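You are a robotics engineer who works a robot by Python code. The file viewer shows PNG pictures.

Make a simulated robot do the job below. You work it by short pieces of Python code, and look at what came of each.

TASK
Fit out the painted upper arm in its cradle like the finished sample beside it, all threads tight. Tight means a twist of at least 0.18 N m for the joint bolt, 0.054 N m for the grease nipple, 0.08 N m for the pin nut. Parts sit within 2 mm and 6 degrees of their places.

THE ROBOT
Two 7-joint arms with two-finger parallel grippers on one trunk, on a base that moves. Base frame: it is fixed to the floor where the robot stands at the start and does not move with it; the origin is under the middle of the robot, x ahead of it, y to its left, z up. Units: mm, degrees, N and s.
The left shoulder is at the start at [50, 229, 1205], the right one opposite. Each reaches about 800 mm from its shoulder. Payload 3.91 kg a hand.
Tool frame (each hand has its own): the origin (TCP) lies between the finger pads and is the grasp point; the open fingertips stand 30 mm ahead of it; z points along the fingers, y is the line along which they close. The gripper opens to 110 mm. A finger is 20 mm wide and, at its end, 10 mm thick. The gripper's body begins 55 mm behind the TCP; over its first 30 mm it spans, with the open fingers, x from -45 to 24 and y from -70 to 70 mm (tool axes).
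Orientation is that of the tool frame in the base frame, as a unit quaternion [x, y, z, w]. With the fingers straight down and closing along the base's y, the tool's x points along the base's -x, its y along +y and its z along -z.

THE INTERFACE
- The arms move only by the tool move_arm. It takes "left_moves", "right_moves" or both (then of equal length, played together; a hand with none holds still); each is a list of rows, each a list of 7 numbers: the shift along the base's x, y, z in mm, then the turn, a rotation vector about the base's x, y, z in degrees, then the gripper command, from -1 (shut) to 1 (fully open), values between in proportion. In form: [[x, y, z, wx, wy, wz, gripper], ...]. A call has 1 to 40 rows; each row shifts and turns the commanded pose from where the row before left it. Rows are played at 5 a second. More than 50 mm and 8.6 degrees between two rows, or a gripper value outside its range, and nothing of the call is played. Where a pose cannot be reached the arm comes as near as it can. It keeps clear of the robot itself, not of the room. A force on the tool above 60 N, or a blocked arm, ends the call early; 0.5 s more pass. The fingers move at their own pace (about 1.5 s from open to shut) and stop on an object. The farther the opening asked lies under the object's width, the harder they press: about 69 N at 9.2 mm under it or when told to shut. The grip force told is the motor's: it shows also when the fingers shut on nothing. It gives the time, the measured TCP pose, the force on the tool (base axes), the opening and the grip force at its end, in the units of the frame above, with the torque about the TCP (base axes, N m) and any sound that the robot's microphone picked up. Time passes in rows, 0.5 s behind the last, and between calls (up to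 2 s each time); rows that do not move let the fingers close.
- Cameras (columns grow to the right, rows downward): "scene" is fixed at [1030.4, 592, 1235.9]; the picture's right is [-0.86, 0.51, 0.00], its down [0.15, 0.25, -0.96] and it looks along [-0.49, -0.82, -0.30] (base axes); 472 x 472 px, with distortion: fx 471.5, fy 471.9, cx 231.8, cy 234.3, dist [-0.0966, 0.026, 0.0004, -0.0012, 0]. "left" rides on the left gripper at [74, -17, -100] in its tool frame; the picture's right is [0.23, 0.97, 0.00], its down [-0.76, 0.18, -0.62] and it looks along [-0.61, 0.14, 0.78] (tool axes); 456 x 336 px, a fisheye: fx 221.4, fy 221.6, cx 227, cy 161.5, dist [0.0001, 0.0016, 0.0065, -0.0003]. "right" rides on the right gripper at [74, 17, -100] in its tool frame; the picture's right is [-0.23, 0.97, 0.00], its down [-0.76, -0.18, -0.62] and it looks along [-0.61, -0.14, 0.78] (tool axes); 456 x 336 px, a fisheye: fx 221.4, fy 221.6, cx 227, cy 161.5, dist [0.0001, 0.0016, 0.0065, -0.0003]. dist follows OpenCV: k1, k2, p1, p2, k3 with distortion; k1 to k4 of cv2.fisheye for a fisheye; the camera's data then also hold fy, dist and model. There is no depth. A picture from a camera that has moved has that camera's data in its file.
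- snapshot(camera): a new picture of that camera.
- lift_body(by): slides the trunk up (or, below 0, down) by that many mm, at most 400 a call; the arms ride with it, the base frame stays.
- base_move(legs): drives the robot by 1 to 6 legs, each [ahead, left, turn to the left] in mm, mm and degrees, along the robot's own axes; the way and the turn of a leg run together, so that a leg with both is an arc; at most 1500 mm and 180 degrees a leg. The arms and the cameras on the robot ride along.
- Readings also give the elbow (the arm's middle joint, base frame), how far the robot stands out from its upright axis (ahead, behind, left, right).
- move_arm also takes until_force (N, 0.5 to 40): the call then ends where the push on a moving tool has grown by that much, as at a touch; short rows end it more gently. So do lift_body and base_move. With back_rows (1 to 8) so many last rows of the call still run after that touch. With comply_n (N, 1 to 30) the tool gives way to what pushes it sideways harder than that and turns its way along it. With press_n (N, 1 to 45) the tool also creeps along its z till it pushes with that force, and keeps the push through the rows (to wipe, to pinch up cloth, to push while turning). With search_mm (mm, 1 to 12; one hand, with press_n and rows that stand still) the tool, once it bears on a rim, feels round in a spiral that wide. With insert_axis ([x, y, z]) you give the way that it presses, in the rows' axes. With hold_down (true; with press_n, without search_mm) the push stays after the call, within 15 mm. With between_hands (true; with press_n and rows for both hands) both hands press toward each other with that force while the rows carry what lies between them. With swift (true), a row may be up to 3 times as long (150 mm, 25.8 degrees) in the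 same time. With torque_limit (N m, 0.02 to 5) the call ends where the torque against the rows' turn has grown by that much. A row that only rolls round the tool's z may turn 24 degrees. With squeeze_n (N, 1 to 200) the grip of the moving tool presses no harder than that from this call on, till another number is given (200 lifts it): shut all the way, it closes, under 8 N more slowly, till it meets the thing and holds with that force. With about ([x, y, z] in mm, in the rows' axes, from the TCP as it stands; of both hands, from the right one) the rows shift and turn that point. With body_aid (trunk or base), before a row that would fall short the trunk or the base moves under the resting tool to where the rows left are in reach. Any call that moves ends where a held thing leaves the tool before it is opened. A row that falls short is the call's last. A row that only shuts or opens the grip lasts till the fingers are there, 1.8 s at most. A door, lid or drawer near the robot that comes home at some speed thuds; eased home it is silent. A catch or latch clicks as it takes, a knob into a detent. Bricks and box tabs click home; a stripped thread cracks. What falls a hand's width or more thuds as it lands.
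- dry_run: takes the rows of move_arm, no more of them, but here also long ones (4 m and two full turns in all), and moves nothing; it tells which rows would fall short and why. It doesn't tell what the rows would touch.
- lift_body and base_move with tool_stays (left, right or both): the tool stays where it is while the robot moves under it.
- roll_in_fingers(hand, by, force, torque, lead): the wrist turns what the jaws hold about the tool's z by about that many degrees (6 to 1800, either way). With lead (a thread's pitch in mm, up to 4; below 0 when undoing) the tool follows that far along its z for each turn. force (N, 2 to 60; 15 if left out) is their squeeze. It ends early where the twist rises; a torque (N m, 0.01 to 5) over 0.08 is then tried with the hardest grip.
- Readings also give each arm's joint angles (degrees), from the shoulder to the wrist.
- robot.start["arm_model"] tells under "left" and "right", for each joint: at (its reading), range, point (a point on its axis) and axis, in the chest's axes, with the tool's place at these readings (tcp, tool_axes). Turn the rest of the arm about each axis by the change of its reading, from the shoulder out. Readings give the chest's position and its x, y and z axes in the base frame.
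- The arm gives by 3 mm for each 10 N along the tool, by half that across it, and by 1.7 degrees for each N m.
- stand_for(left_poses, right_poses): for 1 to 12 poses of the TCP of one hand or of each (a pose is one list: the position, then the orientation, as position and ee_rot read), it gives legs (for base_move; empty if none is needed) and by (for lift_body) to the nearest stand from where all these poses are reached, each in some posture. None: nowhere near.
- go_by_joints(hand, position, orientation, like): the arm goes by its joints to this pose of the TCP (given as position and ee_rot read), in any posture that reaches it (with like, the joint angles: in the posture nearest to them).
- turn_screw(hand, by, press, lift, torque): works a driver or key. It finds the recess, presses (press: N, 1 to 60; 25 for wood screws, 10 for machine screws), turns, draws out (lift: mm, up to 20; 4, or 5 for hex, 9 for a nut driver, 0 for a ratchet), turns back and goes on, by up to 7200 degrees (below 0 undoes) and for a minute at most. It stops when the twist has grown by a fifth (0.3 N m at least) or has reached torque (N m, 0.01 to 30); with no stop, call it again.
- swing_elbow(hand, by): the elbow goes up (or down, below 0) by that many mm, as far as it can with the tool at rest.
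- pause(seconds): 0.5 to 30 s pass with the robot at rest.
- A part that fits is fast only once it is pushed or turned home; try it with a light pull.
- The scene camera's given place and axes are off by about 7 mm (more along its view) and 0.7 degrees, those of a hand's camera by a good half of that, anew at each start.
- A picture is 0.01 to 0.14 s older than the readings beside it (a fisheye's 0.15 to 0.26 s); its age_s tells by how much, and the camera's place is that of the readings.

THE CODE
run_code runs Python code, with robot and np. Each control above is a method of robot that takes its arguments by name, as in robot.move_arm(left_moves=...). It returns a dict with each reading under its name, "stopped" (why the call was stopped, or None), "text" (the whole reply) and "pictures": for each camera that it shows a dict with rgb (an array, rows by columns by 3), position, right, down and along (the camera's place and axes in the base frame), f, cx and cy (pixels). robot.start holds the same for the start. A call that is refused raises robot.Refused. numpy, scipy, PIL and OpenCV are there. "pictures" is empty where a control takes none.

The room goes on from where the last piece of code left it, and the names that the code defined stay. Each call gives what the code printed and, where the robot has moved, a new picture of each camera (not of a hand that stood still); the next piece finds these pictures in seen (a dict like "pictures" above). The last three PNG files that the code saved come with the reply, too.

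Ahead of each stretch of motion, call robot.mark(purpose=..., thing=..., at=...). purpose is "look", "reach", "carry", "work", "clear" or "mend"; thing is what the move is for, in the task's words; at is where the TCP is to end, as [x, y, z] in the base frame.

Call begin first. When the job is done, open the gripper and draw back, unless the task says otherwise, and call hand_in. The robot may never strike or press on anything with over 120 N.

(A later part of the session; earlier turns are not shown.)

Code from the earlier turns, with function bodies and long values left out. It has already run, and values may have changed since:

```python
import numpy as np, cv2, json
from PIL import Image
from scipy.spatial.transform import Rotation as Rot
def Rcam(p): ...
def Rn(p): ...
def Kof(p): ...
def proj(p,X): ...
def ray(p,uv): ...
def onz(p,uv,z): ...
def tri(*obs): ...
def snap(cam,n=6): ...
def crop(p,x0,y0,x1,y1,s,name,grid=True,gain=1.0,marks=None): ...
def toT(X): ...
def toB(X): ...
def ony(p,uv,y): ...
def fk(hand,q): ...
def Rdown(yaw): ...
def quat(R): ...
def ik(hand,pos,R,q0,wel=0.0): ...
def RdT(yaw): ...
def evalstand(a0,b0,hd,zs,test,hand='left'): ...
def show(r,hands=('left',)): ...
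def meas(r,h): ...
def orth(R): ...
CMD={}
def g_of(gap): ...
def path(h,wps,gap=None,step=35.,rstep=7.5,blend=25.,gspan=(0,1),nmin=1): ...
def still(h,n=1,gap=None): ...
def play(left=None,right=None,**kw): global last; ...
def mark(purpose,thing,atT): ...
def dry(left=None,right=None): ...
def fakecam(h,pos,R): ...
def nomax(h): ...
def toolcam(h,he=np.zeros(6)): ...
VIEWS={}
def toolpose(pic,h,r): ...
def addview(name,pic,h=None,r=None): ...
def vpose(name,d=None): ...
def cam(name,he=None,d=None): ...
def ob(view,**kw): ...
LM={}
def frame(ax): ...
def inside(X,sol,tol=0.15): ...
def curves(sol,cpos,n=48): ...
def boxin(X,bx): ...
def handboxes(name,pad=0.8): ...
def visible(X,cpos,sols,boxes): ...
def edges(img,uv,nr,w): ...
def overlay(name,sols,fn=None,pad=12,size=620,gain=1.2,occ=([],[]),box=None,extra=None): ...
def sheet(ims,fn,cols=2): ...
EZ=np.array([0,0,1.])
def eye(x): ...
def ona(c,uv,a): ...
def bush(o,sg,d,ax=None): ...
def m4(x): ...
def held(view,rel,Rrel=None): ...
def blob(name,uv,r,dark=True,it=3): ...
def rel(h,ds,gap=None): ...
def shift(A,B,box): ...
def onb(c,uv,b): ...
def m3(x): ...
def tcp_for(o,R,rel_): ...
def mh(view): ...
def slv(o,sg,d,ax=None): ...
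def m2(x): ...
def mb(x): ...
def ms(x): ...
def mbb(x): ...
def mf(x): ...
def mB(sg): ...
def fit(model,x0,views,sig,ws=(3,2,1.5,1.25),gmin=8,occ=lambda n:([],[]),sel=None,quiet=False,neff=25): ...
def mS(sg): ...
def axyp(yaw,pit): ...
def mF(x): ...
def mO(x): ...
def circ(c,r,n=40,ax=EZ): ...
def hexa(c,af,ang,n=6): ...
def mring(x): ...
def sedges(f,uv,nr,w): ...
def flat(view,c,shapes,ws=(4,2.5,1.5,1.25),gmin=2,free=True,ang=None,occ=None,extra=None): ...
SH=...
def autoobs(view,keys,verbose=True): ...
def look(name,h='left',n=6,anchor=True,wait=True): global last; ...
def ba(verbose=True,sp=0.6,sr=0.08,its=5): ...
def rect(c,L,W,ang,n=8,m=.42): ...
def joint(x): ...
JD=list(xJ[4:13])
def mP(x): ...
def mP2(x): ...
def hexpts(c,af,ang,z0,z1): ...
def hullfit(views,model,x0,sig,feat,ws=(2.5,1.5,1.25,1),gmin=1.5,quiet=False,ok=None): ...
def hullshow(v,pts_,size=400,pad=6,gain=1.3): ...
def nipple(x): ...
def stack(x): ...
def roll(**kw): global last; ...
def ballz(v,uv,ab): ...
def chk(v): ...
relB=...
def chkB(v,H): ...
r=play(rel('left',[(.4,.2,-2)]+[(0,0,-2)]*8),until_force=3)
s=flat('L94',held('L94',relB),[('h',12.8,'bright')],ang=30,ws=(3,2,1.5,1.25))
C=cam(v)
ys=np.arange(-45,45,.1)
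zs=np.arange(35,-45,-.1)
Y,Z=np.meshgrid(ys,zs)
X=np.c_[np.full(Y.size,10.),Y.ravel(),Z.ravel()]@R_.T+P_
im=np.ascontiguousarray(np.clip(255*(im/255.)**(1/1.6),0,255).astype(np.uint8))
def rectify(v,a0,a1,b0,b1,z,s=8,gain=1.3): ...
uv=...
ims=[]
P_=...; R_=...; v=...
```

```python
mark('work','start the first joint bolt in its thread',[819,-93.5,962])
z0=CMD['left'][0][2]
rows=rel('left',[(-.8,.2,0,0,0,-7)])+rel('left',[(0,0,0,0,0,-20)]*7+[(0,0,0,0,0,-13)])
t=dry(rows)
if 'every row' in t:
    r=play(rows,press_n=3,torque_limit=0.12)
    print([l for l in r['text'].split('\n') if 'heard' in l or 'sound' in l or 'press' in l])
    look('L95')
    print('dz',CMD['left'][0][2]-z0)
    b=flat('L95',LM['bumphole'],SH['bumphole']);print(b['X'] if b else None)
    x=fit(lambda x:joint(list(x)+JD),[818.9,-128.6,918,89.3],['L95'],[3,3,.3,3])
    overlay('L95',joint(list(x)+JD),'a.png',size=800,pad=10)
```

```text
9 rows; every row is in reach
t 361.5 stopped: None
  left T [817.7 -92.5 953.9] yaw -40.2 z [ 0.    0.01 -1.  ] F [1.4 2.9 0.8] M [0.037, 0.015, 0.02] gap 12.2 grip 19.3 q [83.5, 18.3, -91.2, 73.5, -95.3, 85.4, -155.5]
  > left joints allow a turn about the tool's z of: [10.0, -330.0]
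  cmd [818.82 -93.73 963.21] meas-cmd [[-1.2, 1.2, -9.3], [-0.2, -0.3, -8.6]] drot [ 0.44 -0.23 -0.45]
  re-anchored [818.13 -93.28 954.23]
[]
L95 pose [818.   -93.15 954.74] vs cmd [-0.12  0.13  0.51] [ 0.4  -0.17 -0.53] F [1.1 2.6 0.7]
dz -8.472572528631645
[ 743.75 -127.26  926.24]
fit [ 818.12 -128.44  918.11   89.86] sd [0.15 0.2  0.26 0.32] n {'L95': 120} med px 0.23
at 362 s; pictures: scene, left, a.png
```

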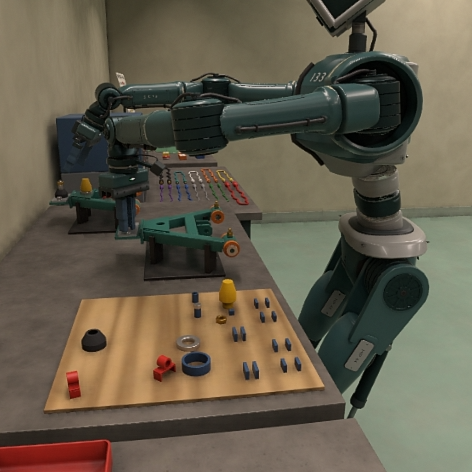

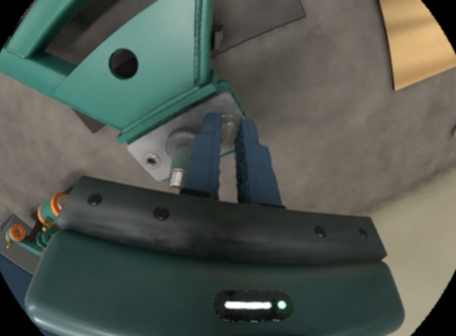

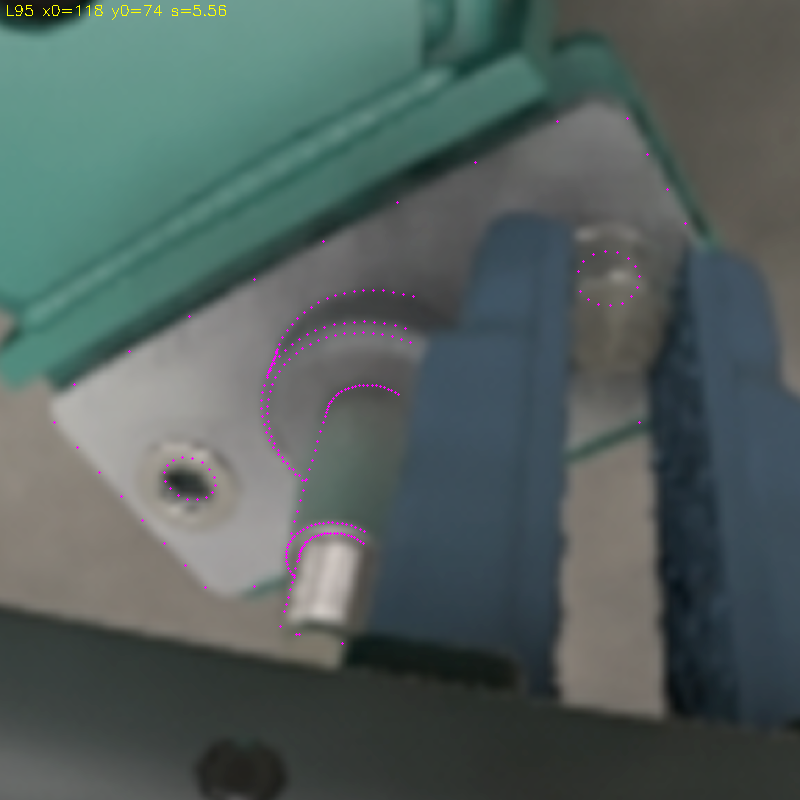

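```python
r=play(rel('left',[(0,0,0,0,0,-7)]),torque_limit=0.12)
YL=-47.2
p=CMD['left'][0]
mark('clear','first joint bolt, started',p+[0,0,14])
r=play(still('left',1,gap=16.2)+rel('left',[(0,0,4),(0,.5,10)],gap=16.2))
look('L96')
def headfit(v,c,ang):
    best=None
    for f in('bright','grey','dark'):
        s=flat(v,c,[('h',12.8,f)],ang=ang,ws=(2.5,1.5,1.25))
        if s: print(f,s['X'].round(2),round(s['ang'],1),s['size'],round(s['err'],2),round(s['frac'],2))
headfit('L96',[818.2,-93.2,930.1],YL+90)
overlay('L96',[hexa((818.2,-93.2,930.1),13,YL+90),circ((818.2,-93.2,919.7),8)],'a.png',size=700,pad=20,gain=1.4)
```

```text
t 362.5 stopped: None
  left T [817.7 -92.5 953.8] yaw -46.6 z [-0.    0.01 -1.  ] F [0.4 4.3 0.7] M [0.08, 0.043, 0.0] gap 12.2 grip 19.4 q [83.6, 18.3, -91.3, 73.4, -95.1, 85.3, -162.1]
  > left joints allow a turn about the tool's z of: [10.0, -340.0]
  cmd [818.   -93.15 954.74] meas-cmd [[-0.3, 0.6, -0.9], [0.8, -0.8, 0.1]] drot [0.09 0.17 0.63]
t 364.1 stopped: None
  left T [817.4 -95.2 970.3] yaw -46.6 z [ 0.  0. -1.] F [-0.4 -0.4 -0.3] M [-0.015, -0.017, 0.05] gap 16.1 grip 0.2 q [84.8, 18.3, -90.6, 73.8, -94.3, 86.6, -161.8]
  > left joints allow a turn about the tool's z of: [10.0, -330.0]
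  cmd [818.   -92.65 968.74] meas-cmd [[-0.6, -2.6, 1.6], [0.5, -3.3, 0.1]] drot [-0.04  0.09  0.63]
L96 pose [818.   -95.2  969.23] vs cmd [-0.01 -2.55  0.49] [-0.06  0.06  0.5 ] F [ 0.1 -0.4 -0.2]
bright [818.29 -92.75 930.1 ] 38.3 [np.float64(14.31)] 0.17 0.61
dark [819.46 -93.87 930.1 ] 46.9 [np.float64(12.65)] 0.14 0.39
at 365 s; pictures: scene, left, a.png
```

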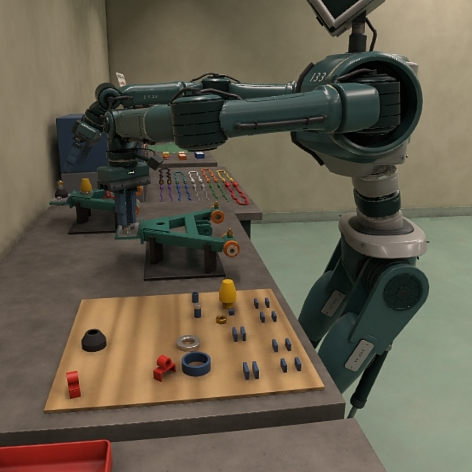

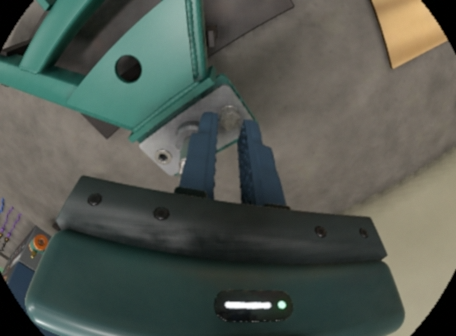

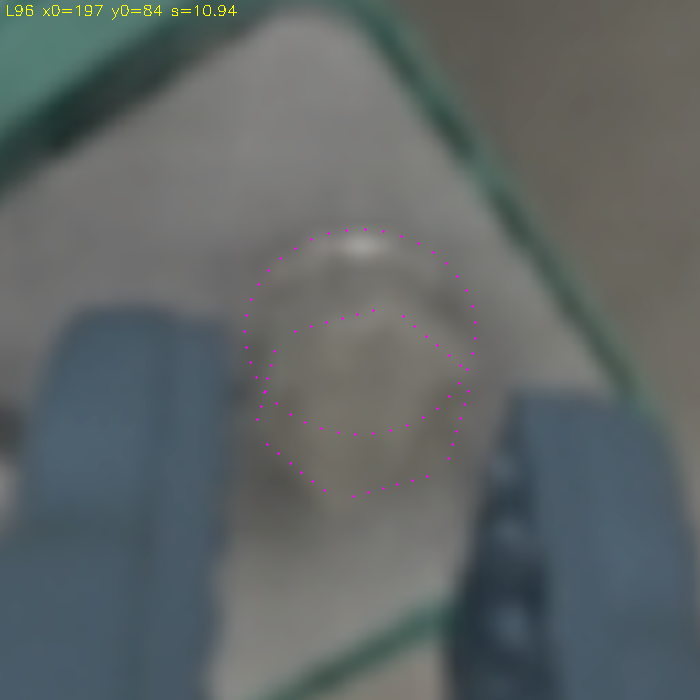

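```python
B2=np.array([683.6,192.6,869.2]);R=RdT(30)
rows=path('left',[((810,-65,982),RdT(-40)),((690,170,945),RdT(25)),((B2[0],B2[1],925),R),((B2[0],B2[1],906),R)],gap=24,gspan=(.3,.8),blend=18)
t=dry(rows)
if 'every row' in t:
    mark('reach','second joint bolt',B2+[0,0,24.5])
    play(rows)
    look('L97')
    s=flat('L97',B2,[('h',12.6,'grey')],ang=0,ws=(3,2,1.5,1.25));print(s['X'],s['ang'],s['size'],s['err'],s['frac'])
    P_,R_=vpose('L97');print('rel',R_.T@(s['X']-P_))
    mods=[hexa(s['X'],13,s['ang']),circ((s['X'][0],s['X'][1],845.6),5.7)]
    overlay('L97',mods,'a.png',size=600,pad=20)
```

```text
13 rows; every row is in reach
t 367.6 stopped: None
  left T [684.1 194.7 905.5] yaw 29.9 z [ 0. -0. -1.] F [-0.9  0.1 -0.7] M [-0.016, -0.039, -0.03] gap 24.1 grip 0.1 q [72.1, 76.7, -92.2, 119.4, -103.6, 74.9, -96.3]
  > left joints allow a turn about the tool's z of: [70.0, -270.0]
  cmd [683.6 192.6 906. ] meas-cmd [[0.5, 2.1, -0.5], [1.1, 1.9, -0.4]] drot [-0.05 -0.15 -0.12]
L97 pose [684.13 195.01 906.27] vs cmd [0.53 2.41 0.27] [-0.11 -0.16 -0.22] F [-0.2  0.  -0.6]
[683.3  192.44 869.2 ] 8.007037751505623 [np.float64(12.0)] 0.19112019169693756 0.8888888888888888
rel [ 2.05 -1.71 37.08]
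at 368 s; pictures: scene, left, a.png
```

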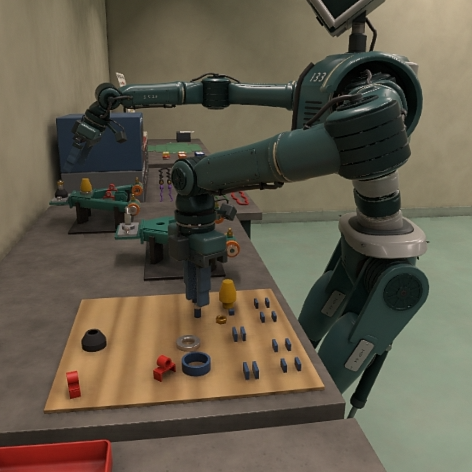

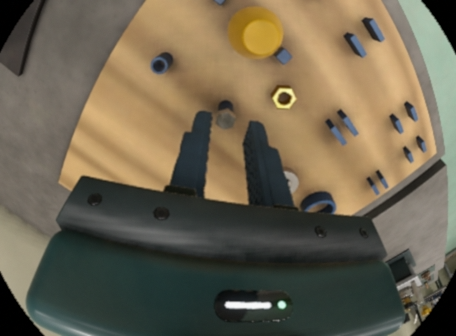

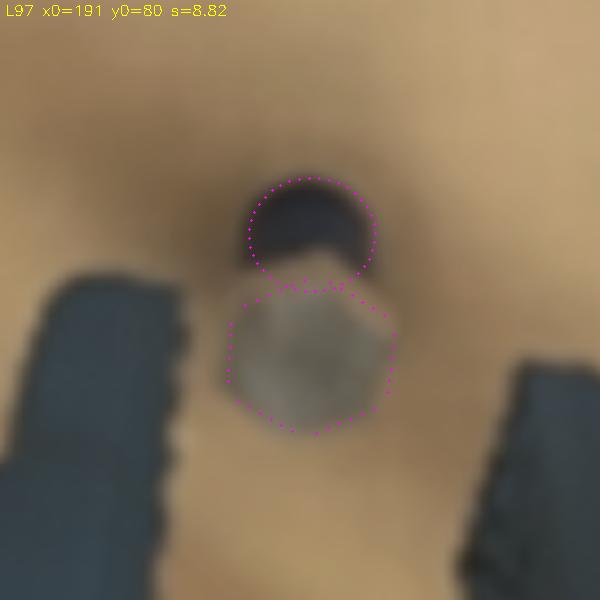

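```python
w=np.degrees(Rot.from_matrix(RdT(31)@CMD['left'][1].T).as_rotvec())
play(rel('left',[(-.6,-2.2,-7,*w),(0,0,-5.4)]))
look('L98')
s=flat('L98',[683.4,192.4,869.2],[('h',12.3,'grey')],ang=1,ws=(3,2,1.5,1.25));print(s['X'],s['ang'],s['size'],s['err'],s['frac'])
s2=flat('L98',[683.4,192.4,845.6],[('c',5.7,'dark')],ws=(2,1.5,1.25),occ=[(np.array([683.4,192.4,0]),EZ,[(850,5.2),(862,5.2),(862,7.5),(869,7.5)],[])]);print('tube',s2['X'],s2['size'])
P_,R_=vpose('L98');print('rel',R_.T@(s['X']-P_),R_[:,2]*57.3)
mods=[hexa(s['X'],13,s['ang']),hexa(s['X']-[0,0,6.7],13,s['ang']),circ((s['X'][0],s['X'][1],845.6),5.7)]
overlay('L98',mods,'a.png',size=600,pad=20)
```

```text
t 369.1 stopped: None
  left T [683.3 191.  892. ] yaw 31.0 z [ 0.  0. -1.] F [ 0.2  0.8 -1.2] M [0.019, -0.046, 0.0] gap 24.1 grip 0.0 q [70.5, 75.6, -92.9, 118.7, -105.3, 73.3, -94.2]
  > left joints allow a turn about the tool's z of: [70.0, -260.0]
  cmd [683.53 192.81 893.87] meas-cmd [[-0.3, -1.8, -1.9], [0.2, -1.4, -1.5]] drot [ 0.05 -0.1   0.03]
L98 pose [683.73 191.73 892.66] vs cmd [ 0.2  -1.08 -1.21] [-0.07 -0.18  0.03] F [-0.1  0.3 -0.7]
[684.11 192.08 869.2 ] 1.8127180016007514 [np.float64(12.53)] 0.1693000219557847 0.9444444444444444
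tube [683.98 192.04 845.6 ] [np.float64(5.75)]
rel [-0.45  0.17 23.46] [  0.18  -0.07 -57.3 ]
at 370 s; pictures: scene, left, a.png
```

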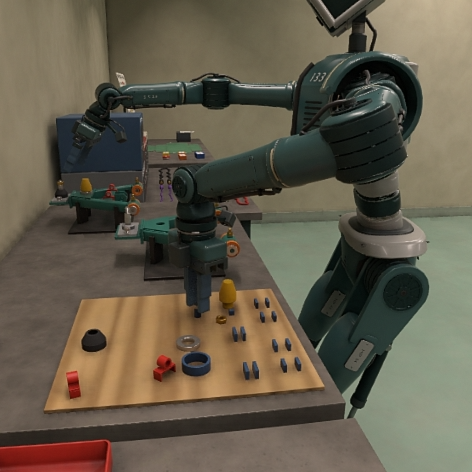

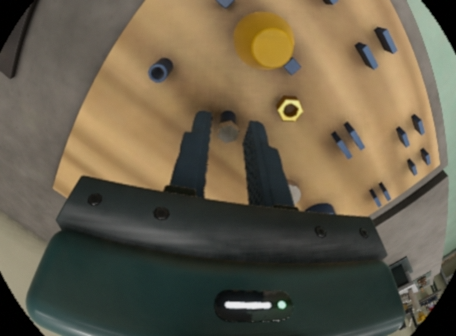

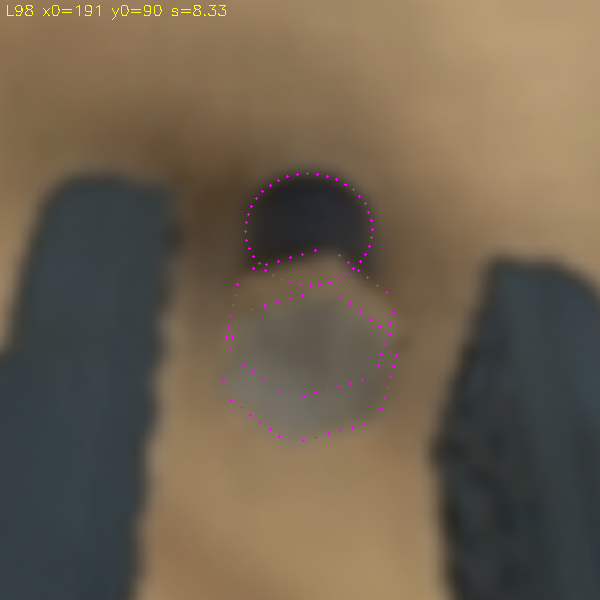

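```python
r=play(still('left',1,gap=0),squeeze_n=20)
relB=np.array([-.45,0,23.46])
HR=np.array([818.5,-163.4,919.7]);R=RdT(120)
if 11.5<r['left_finger_gap']<13:
    mark('carry','second joint bolt to the right hole',[HR[0],HR[1],953.5])
    p=CMD['left'][0];tp=tcp_for(HR+[0,0,5+22],R,relB);print(tp)
    rows=rel('left',[(0,0,3),(0,0,8)]);sv=[CMD['left'][0].copy(),CMD['left'][1].copy()];CMD['left'][0]=p+[0,0,11]
    rows+=path('left',[(p+[0,0,44],None),((790,-75,1030),RdT(105)),((tp[0],tp[1],1030),R),(tp,R)],step=32,blend=18);CMD['left']=sv
    t=dry(rows)
    if 'every row' in t:
        play(rows)
        look('L99')
        s=flat('L99',held('L99',relB),[('h',12.8,'bright')],ang=30,ws=(3,2,1.5,1.25));P_,R_=vpose('L99');print('rel',R_.T@(s['X']-P_),s['ang'],s['size'],s['err'])
        s1=flat('L99',HR,[('c',7.8,'bright')]);print('washer',s1['X'],s1['size'],s1['err'],s1['frac'])
        b=flat('L99',LM['bumphole'],SH['bumphole']);print('arm hole',b['X']+[73.2,-35.25,0] if b else None)
        tip=held('L99',relB+[0,0,22]);print('tip',tip)
        overlay('L99',s1['mod']+[circ(tip,3.3)],'a.png',size=700,pad=25,gain=1.3)
```

```text
t 371.0 stopped: None
  left T [683.5 191.1 892.2] yaw 31.0 z [ 0. -0. -1.] F [ 0.4 -0.3 -0.2] M [0.005, 0.013, 0.0] gap 12.2 grip 12.8 q [70.5, 75.6, -92.9, 118.7, -105.3, 73.3, -94.2]
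  > left joints allow a turn about the tool's z of: [70.0, -260.0]
  cmd [683.73 191.73 892.66] meas-cmd [[-0.3, -0.6, -0.5], [0.1, -0.3, -0.3]] drot [-0.05 -0.15  0.03]
[ 818.73 -163.79  970.16]
19 rows; every row is in reach
t 375.2 stopped: None
  left T [ 816.8 -163.7  971.8] yaw 120.1 z [ 0.01 -0.   -1.  ] F [ 0.2  0.5 -0.2] M [-0.041, -0.006, -0.02] gap 12.2 grip 13.1 q [83.5, 5.7, -87.4, 61.4, -96.9, 88.5, 5.0]
  > left joints allow a turn about the tool's z of: [170.0, -170.0]
  cmd [ 818.72 -163.79  970.16] meas-cmd [[-1.9, 0.1, 1.6], [-2.4, -0.8, 0.6]] drot [-0.22 -0.29  0.07]
L99 pose [ 816.97 -164.01  971.71] vs cmd [-1.76 -0.22  1.55] [-0.13 -0.25  0.07] F [ 0.8  0.5 -0.6]
rel [-0.72  0.09 23.46] 29.424138664251608 [np.float64(12.89)] 0.07578409978400237
washer [ 818.96 -164.73  919.7 ] [np.float64(7.71)] 0.07399068002184278 0.65
arm hole None
tip [ 816.94 -163.73  926.25]
at 376 s; pictures: scene, left, a.png
```

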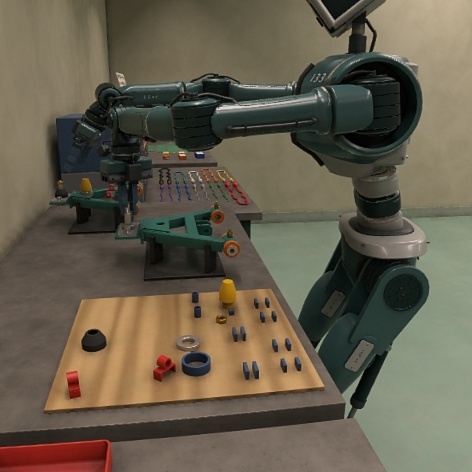

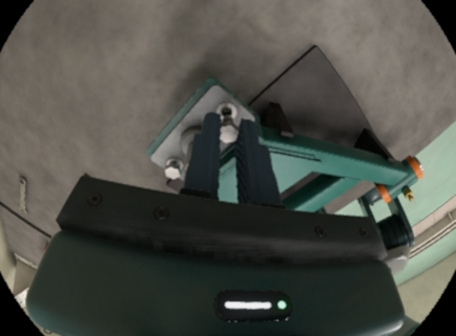

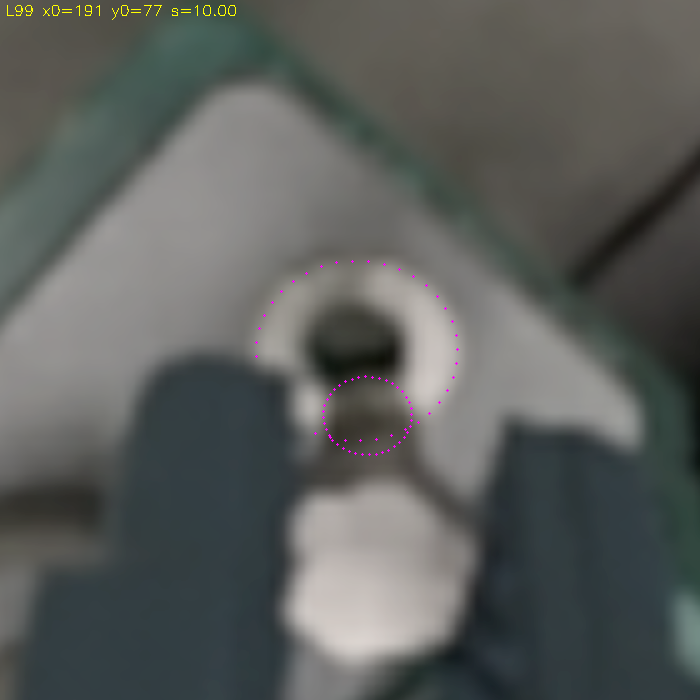

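```python
relB=np.array([-.72,0.05,23.46])
play(rel('left',[(1.4,-.7,-4.5)]))
look('L100')
def chkB(v,H):
    s1=flat(v,H,[('c',7.8,'bright')]);tip=held(v,relB+[0,0,22]);print('washer',s1['X'],s1['size'],s1['err'],s1['frac'],'tip',tip,'d',(s1['X']-tip).round(2))
    x=fit(lambda x:joint(list(x)+JD),[818.5,-128.9,918,89.8],[v],[3,3,.3,1]);u=np.array([np.cos(np.radians(x[3])),np.sin(np.radians(x[3])),0]);print('plate hole',np.array(x[:3])-35*u)
    sheet([overlay(v,joint(list(x)+JD),size=600,pad=6),overlay(v,s1['mod']+[circ(tip,3.3)],size=600,pad=10,gain=1.3)],'a.png');return s1['X']-tip
d=chkB('L100',np.array([818.9,-164.5,919.7]))
```

```text
t 376.4 stopped: None
  left T [ 820.5 -164.4  966.6] yaw 120.1 z [ 0.01 -0.   -1.  ] F [ 0.5 -1.1 -0.1] M [0.004, -0.009, -0.02] gap 12.2 grip 13.9 q [83.2, 5.3, -87.5, 60.3, -97.0, 88.1, 4.2]
  > left joints allow a turn about the tool's z of: [170.0, -170.0]
  cmd [ 818.37 -164.71  967.21] meas-cmd [[2.2, 0.4, -0.6], [0.2, -0.6, 0.0]] drot [-0.09 -0.04 -0.01]
L100 pose [ 820.04 -164.55  966.93] vs cmd [ 1.67  0.16 -0.28] [ 0.01 -0.01 -0.06] F [-0.2 -0.5  0.3]
washer [ 819.45 -165.02  919.7 ] [np.float64(7.68)] 0.10235579534252476 0.525 tip [ 819.84 -164.04  921.47] d [-0.39 -0.98 -1.77]
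fit [ 818.82 -129.13  918.1    89.94] sd [0.11 0.18 0.26 0.24] n {'L100': 70} med px 0.29
plate hole [ 818.79 -164.13  918.1 ]
at 377 s; pictures: scene, left, a.png
```

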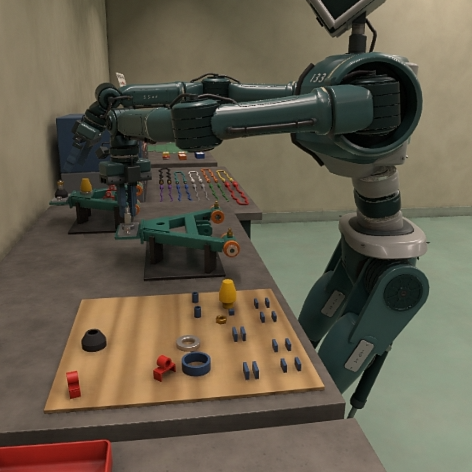

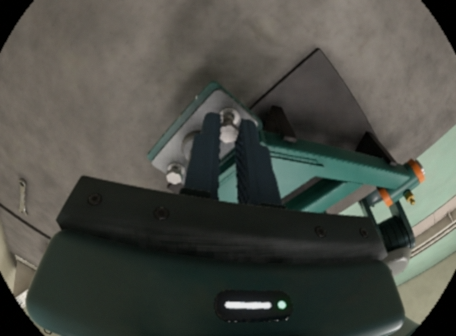

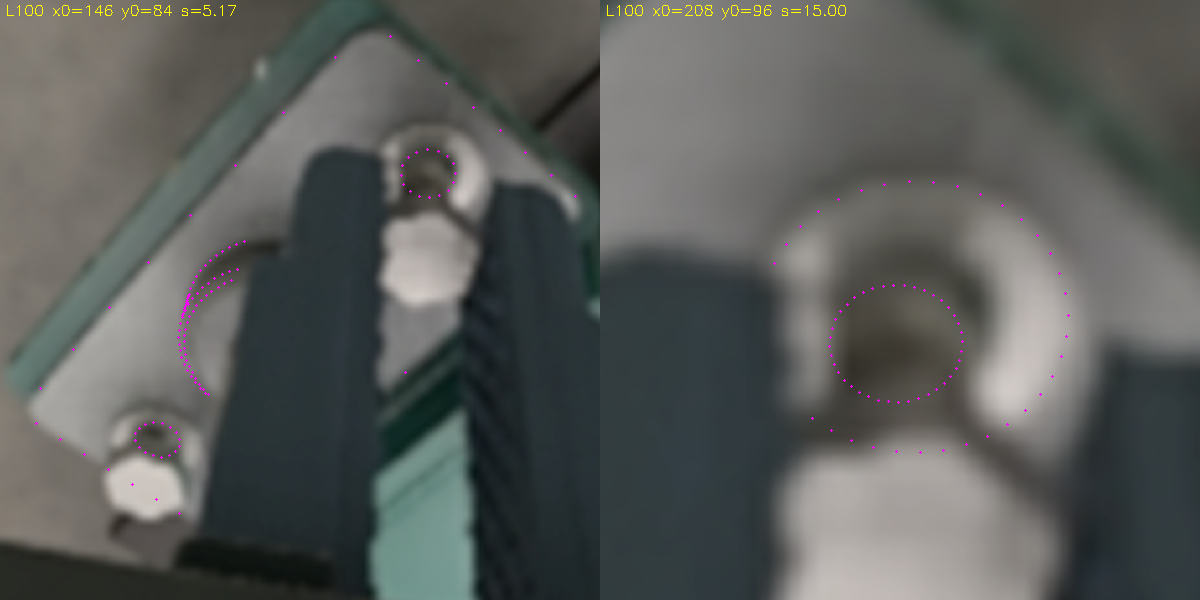

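```python
r=play(rel('left',[(-.6,-.4,-1.5)]+[(0,0,-2)]*7),until_force=3)
look('L101')
P_,R_=vpose('L101')
s=flat('L101',held('L101',relB),[('h',12.8,'bright')],ang=30,ws=(3,2,1.5,1.25));print('rel',R_.T@(s['X']-P_),s['ang'],'head top',s['X'])
d=chkB('L101',np.array([819,-164.7,919.7]))
```

```text
t 378.2 stopped: stopped in row 4 (left hand): the force on the tool changed by as much as was asked; the commanded pose now lies on the row's line, as far along as the tool got
  left T [ 819.4 -164.4  961.8] yaw 120.1 z [ 0. -0. -1.] F [-0.6  0.6 -0.5] M [0.005, 0.013, -0.03] gap 12.2 grip 13.9 q [82.7, 5.3, -87.8, 60.1, -97.3, 87.6, 4.2]
  > left joints allow a turn about the tool's z of: [170.0, -170.0]
  > stopped in row 4 (left hand): the force on the tool changed by as much as was asked; the commanded pose now lies on the row's line, as far along as the tool got
  cmd [ 819.44 -164.95  951.43] meas-cmd [[-0.1, 0.5, 10.4], [-0.5, 0.5, 10.0]] drot [ 0.06  0.03 -0.01]
  re-anchored [ 819.14 -164.43  961.62]
L101 pose [ 819.72 -164.01  961.88] vs cmd [0.58 0.43 0.26] [ 0.05 -0.04 -0.01] F [0.2 0.4 0.5]
rel [-0.64  0.01 23.46] 29.263381357758437 head top [ 819.51 -163.49  938.42]
washer [ 819.35 -163.93  919.7 ] [np.float64(8.05)] 0.0974886298104167 0.375 tip [ 819.55 -163.48  916.42] d [-0.19 -0.45  3.28]
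fit [ 818.78 -128.26  918.09   90.11] sd [0.11 0.22 0.27 0.22] n {'L101': 68} med px 0.30
plate hole [ 818.85 -163.26  918.09]
at 379 s; pictures: scene, left, a.png
```

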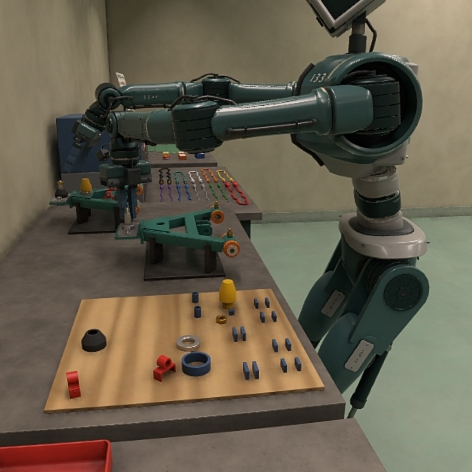

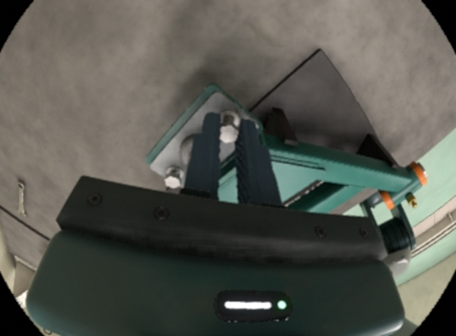

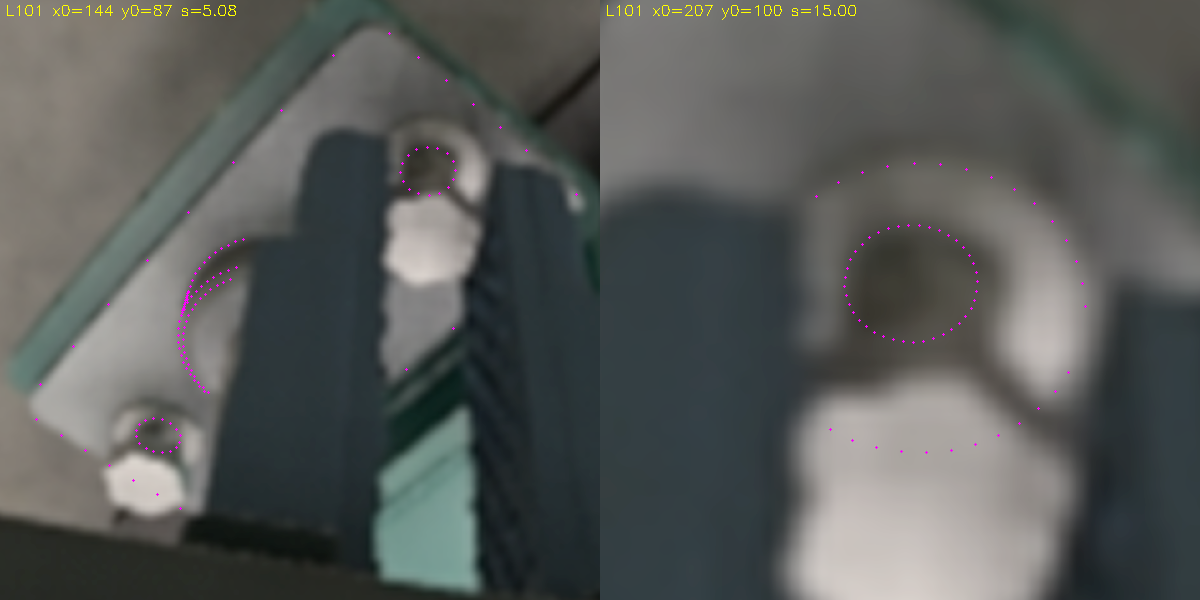

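```python
mark('work','start the second joint bolt in its thread',[818.5,-163.5,953.5])
z0=CMD['left'][0][2]
rows=rel('left',[(-.9,.1,0,0,0,-6)])+rel('left',[(0,0,0,0,0,-6)]*9)
r=play(rows,press_n=3,torque_limit=0.12)
look('L102')
print('dz',CMD['left'][0][2]-z0)
b=flat('L102',LM['bumphole'],SH['bumphole']);print(b['X'] if b else None)
crop(VIEWS['L102']['pic'],170,70,300,190,7,'a.png',gain=1.3)
```

```text
t 381.1 stopped: None
  left T [ 819.5 -164.5  958. ] yaw 59.9 z [ 0.  0. -1.] F [0.1 0.3 3.1] M [-0.02, -0.03, 0.01] gap 12.2 grip 13.9 q [83.2, 5.1, -89.8, 59.8, -95.8, 86.3, -55.9]
  > left joints allow a turn about the tool's z of: [110.0, -230.0]
  cmd [ 818.82 -163.91  961.88] meas-cmd [[0.7, -0.6, -3.9], [-1.0, -1.0, -5.4]] drot [ 0.36 -0.07 -0.17]
  re-anchored [ 818.69 -164.71  957.26]
L102 pose [ 819.06 -164.36  957.28] vs cmd [0.37 0.35 0.02] [ 0.35 -0.1  -0.19] F [0.  1.5 3.8]
dz -4.596396731175446
[ 744.27 -128.05  926.24]
at 382 s; pictures: scene, left, a.png
```

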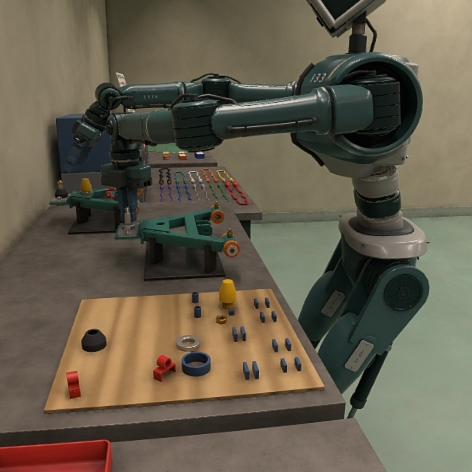

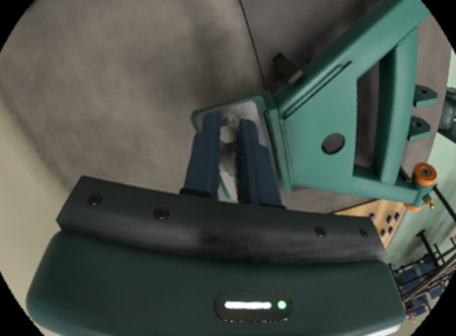

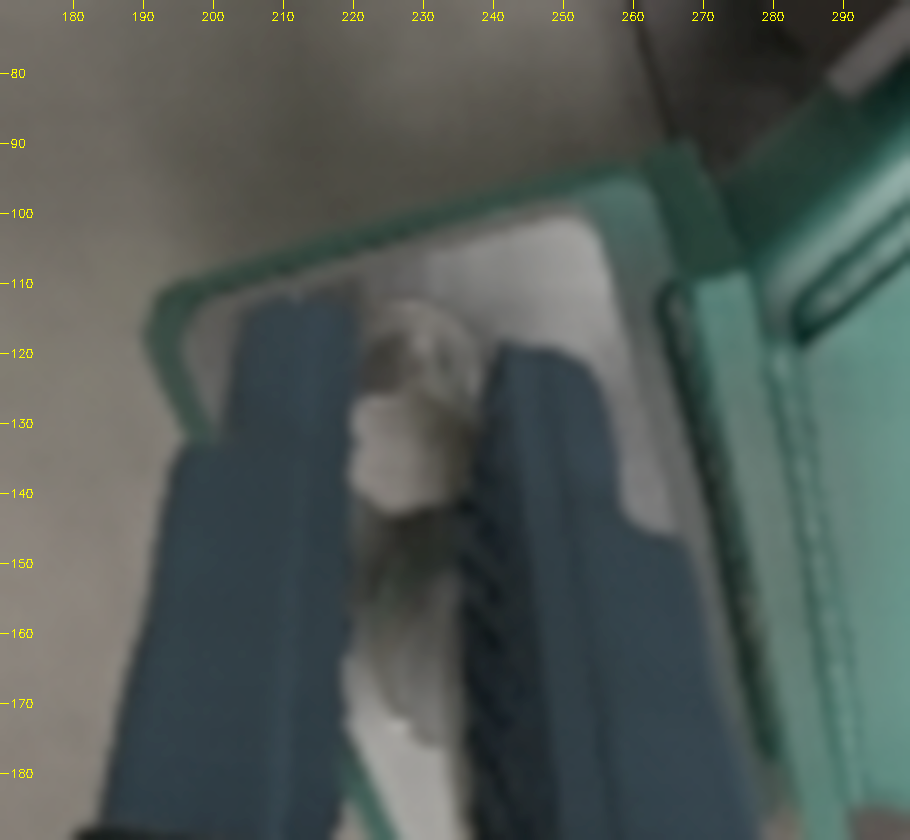

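```python
z0=CMD['left'][0][2]
rows=rel('left',[(-.7,.25,0),(-.7,.25,0),(-.6,.1,0)])+still('left',4)
r=play(rows,press_n=3)
look('L103')
print('dz',CMD['left'][0][2]-z0)
b=flat('L103',LM['bumphole'],SH['bumphole']);print('arm hole',b['X']+[73.2,-35.25,0],'bolt',held('L103',np.array([-.64,0,44])))
crop(VIEWS['L103']['pic'],170,70,300,190,7,'a.png',gain=1.3)
```

```text
t 383.2 stopped: None
  left T [ 816.7 -163.5  953.4] yaw 60.1 z [ 0.  0. -1.] F [ 1.3  2.6 -0.6] M [0.069, -0.037, -0.03] gap 12.2 grip 13.3 q [82.9, 5.2, -90.0, 60.2, -96.1, 86.1, -55.4]
  > left joints allow a turn about the tool's z of: [110.0, -230.0]
  cmd [ 817.06 -163.76  957.28] meas-cmd [[-0.3, 0.2, -3.9], [-0.3, -0.7, -4.4]] drot [ 0.08 -0.06  0.24]
  re-anchored [ 816.75 -164.    953.13]
L103 pose [ 817.5  -163.63  953.2 ] vs cmd [0.75 0.37 0.07] [ 0.09 -0.1   0.26] F [3.1 1.7 2.3]
dz -4.08208255162026
arm hole [ 817.07 -163.21  926.24] bolt [ 817.97 -162.96  909.2 ]
at 384 s; pictures: scene, left, a.png
```

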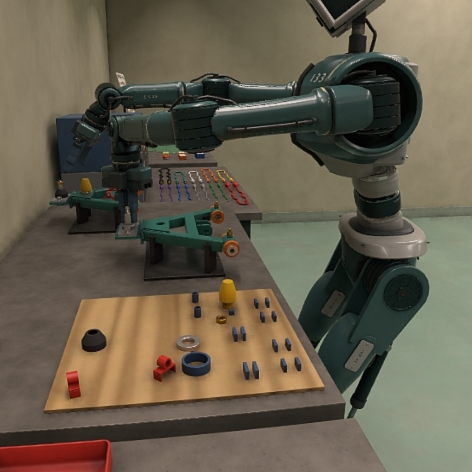

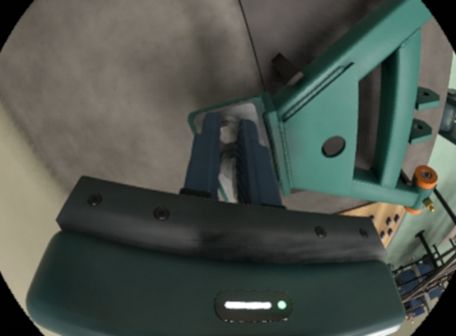

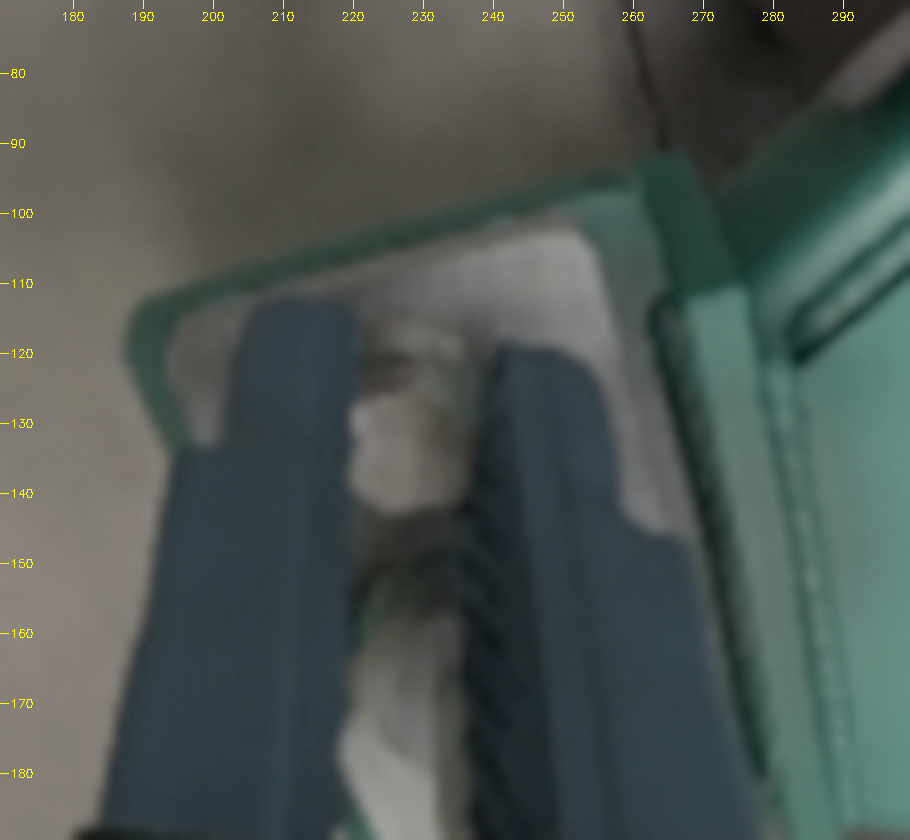

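```python
import io,contextlib
def yawof(R): return np.degrees(np.arctan2(-R[1,0],-R[0,0]))
def stroke(dxy=(0,0),dz=-.125,back=60,fwd=60,tl=0.10,sq=15,og=18.5,opened=False,slow=False):
    b=np.array([.4,.4,.2])*back
    f=np.array([.3,.4,.3])*fwd if not slow else np.full(int(np.ceil(fwd/slow)),fwd/np.ceil(fwd/slow))
    rows=([] if opened else still('left',1,gap=og))
    if back: rows+=rel('left',[(dxy[0],dxy[1],0,0,0,b[0]),(0,0,0,0,0,b[1]),(0,0,0,0,0,b[2]),(0,0,0)],gap=og)
    rows+=still('left',1,gap=0)+rel('left',[(0,0,dz/len(f),0,0,-x_) for x_ in f],gap=0)
    with contextlib.redirect_stdout(io.StringIO()): r=play(rows,torque_limit=tl,squeeze_n=sq)
    m,Ra,Rb=meas(r,'left')
    extra=[l for l in r['text'].split('\n') if any(k in l for k in('heard','sound','stopped'))]
    print('t %.1f'%r['time_s'],m.mean(0).round(1),'yaw %.1f'%yawof(Ra),'F',toT(r['left_wrist_force']).round(1),'Mz %.3f'%r['left_ft_torque'][2],'gap',r['left_finger_gap'],'grip',r['left_finger_force'],extra)
    return r
mark('work','run the second joint bolt down',[818,-163.4,951])
r=stroke(dxy=(.8,.5))
if not r['stopped']: r=stroke()
if not r['stopped']: r=stroke()
look('L104',anchor=False,wait=False)
crop(VIEWS['L104']['pic'],170,70,300,190,7,'a.png',gain=1.3)
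```

```text
t 387.3 [ 818.2 -164.   951.8] yaw 60.0 F [0.3 2.6 0.6] Mz 0.020 gap 12.5 grip 14.9 []
t 390.1 [ 817.7 -164.2  951.9] yaw 60.0 F [3.4 1.  0.6] Mz 0.010 gap 12.4 grip 18.2 []
t 393.5 [ 817.1 -164.1  952. ] yaw 60.0 F [-0.6  0.5  0. ] Mz 0.010 gap 12.4 grip 17.7 []
L104 pose [ 817.43 -163.65  952.5 ] vs cmd [-0.87 -0.52 -0.33] [-0.02  0.14 -0.12] F [-0.6  0.5  0. ]
at 393 s; pictures: scene, a.png
```

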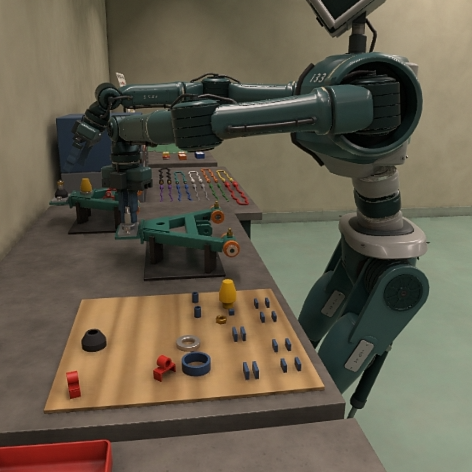

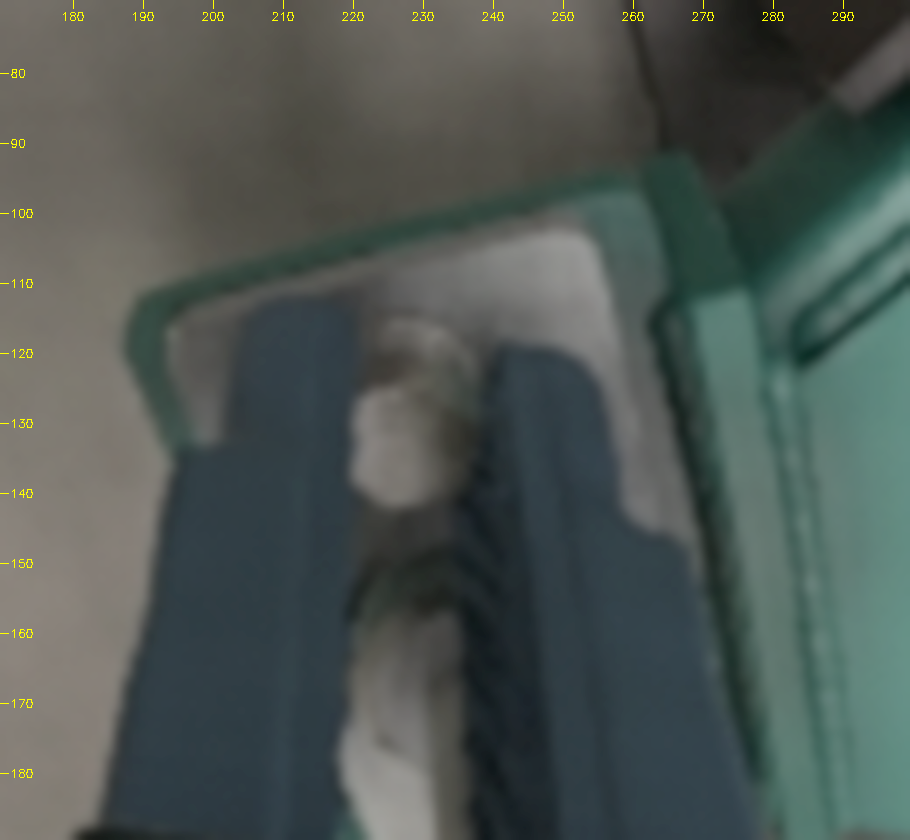

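```python
nR=3
while nR<21:
    r=stroke(dz=-.07);nR+=1
    F=toT(r['left_wrist_force'])
    if r['stopped'] or np.linalg.norm(F)>9 or r['left_ft_torque'][2]>.06 or r['left_finger_gap']>13.2: break
print(nR)
look('L105',anchor=False,wait=False)
crop(VIEWS['L105']['pic'],170,70,300,190,7,'a.png',gain=1.3)
```

```text
t 397.0 [ 817.2 -164.3  950.8] yaw 60.4 F [-0.9  0.1 -2.1] Mz -0.020 gap 12.4 grip 18.3 []
t 400.1 [ 817.2 -163.8  953.6] yaw 60.0 F [2.4 0.8 1.5] Mz 0.020 gap 12.4 grip 17.8 []
t 403.1 [ 817.6 -164.2  953.9] yaw 60.3 F [ 2.7  1.6 -1. ] Mz 0.020 gap 12.4 grip 18.3 []
t 406.3 [ 818.5 -163.3  955.2] yaw 59.8 F [-0.5  2.   0.8] Mz 0.010 gap 12.4 grip 17.5 []
t 410.1 [ 817.7 -164.2  954.1] yaw 60.1 F [0.3 1.5 1.7] Mz -0.030 gap 12.4 grip 17.2 []
t 413.9 [ 818.  -162.3  952.9] yaw 59.9 F [ 2.2 -1.5 -1.6] Mz 0.000 gap 12.4 grip 18.3 []
t 417.2 [ 817.8 -163.9  953.2] yaw 59.8 F [-0.3 -2.4 -0.3] Mz 0.000 gap 12.5 grip 13.1 []
t 420.6 [ 818.2 -163.8  954.8] yaw 60.2 F [-0.3 -0.2  1.5] Mz -0.030 gap 12.4 grip 17.2 []
t 423.9 [ 817.9 -164.1  952.2] yaw 60.0 F [-3.2  0.7 -2.9] Mz 0.030 gap 12.5 grip 15.7 []
t 427.6 [ 818.1 -164.3  951.7] yaw 59.9 F [-1.7 -2.4  0.3] Mz 0.000 gap 12.4 grip 17.3 []
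t 430.7 [ 817.9 -164.2  952.1] yaw 60.0 F [-0.7  0.9 -2.7] Mz -0.010 gap 12.4 grip 18.7 []
t 433.7 [ 818.2 -164.   954. ] yaw 60.1 F [-0.9 -0.   0.4] Mz 0.030 gap 12.4 grip 17.9 []
t 436.8 [ 818.  -165.1  952.6] yaw 60.0 F [0.1 0.7 0.3] Mz -0.020 gap 12.4 grip 17.7 []
t 439.9 [ 818.5 -164.5  952.4] yaw 60.2 F [2.2 2.3 1. ] Mz 0.030 gap 12.4 grip 17.8 []
t 443.2 [ 818.4 -163.9  952.3] yaw 59.9 F [ 0.8  3.  -0.2] Mz 0.030 gap 12.2 grip 8.9 []
t 446.8 [ 818.2 -163.9  952.2] yaw 60.4 F [ 0.5  0.4 -1.5] Mz -0.020 gap 12.1 grip 18.1 []
t 450.1 [ 817.5 -164.2  954.1] yaw 59.9 F [ 0.7 -0.7  2.5] Mz 0.050 gap 12.2 grip 14.3 []
t 453.3 [ 817.2 -164.   954.4] yaw 59.6 F [-4.1  2.4  0. ] Mz 0.030 gap 12.1 grip 17.7 []
21
L105 pose [ 817.66 -163.89  953.95] vs cmd [-0.63 -0.76  2.39] [-0.1   0.43 -0.45] F [-4.1  2.4  0. ]
at 453 s; pictures: scene, a.png
```

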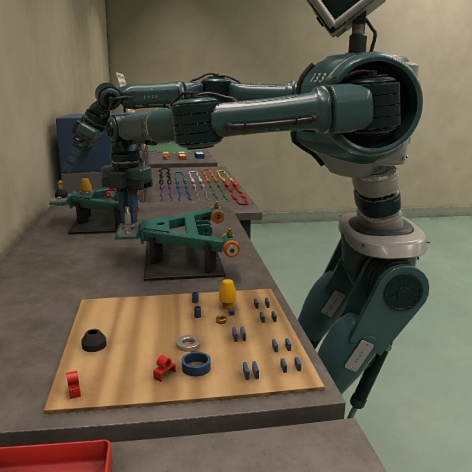

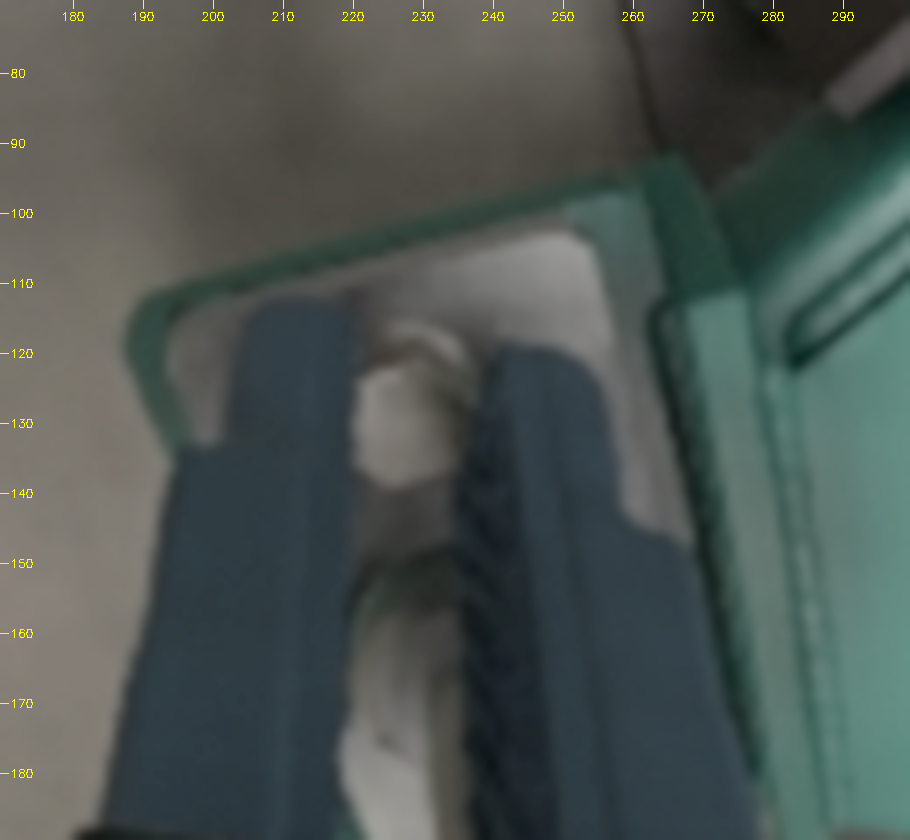

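```python
A=VIEWS['L103']['pic'];B=VIEWS['L105']['pic']
for nm,box in [('plate corner',(240,92,270,115)),('plate left',(184,105,203,130)),('bump',(318,132,350,162)),('flange',(262,100,290,135)),('head far',(222,134,236,146)),('head near',(222,119,234,130))]:
    print(nm,shift(A,B,box))
for v in ['L103','L104','L105']:
    im=VIEWS[v]['pic']['rgb'].astype(float).mean(2);print(v,im[112:148,227].round(0).astype(int).tolist())
for z in (23.46,25,27,28,29): print(z,proj(cam('L105'),held('L105',np.array([-.64-7.3,0,z]))).round(1),proj(cam('L105'),held('L105',np.array([-.64+7.3,0,z]))).round(1))
```

```text
plate corner [0.08 0.18]
plate left [0.08 0.06]
bump [-1.18  0.75]
flange [-0.11  0.53]
head far [ 0.6  -3.52]
head near [-1.57 -1.95]
L103 [71, 67, 61, 62, 70, 74, 75, 68, 51, 40, 48, 53, 53, 59, 72, 81, 82, 83, 83, 84, 87, 89, 91, 92, 92, 90, 90, 89, 89, 88, 74, 50, 32, 28, 28, 27]
L104 [69, 66, 60, 68, 78, 72, 66, 58, 49, 46, 46, 50, 60, 71, 78, 77, 77, 82, 85, 86, 92, 93, 91, 92, 95, 96, 95, 94, 94, 87, 60, 38, 31, 31, 31, 31]
L105 [68, 67, 64, 70, 81, 80, 66, 52, 48, 57, 74, 85, 86, 85, 85, 87, 89, 94, 97, 97, 95, 93, 90, 90, 91, 89, 82, 63, 45, 40, 39, 39, 37, 35, 36, 35]
23.46 [[225.  142.7]] [[229.8 124.5]]
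25 [[225.  141.5]] [[229.8 123.3]]
27 [[225.  139.9]] [[229.8 121.8]]
28 [[225.  139.1]] [[229.7 121.1]]
29 [[225.  138.3]] [[229.7 120.4]]
at 453 s; pictures: none, as the robot has not moved
```

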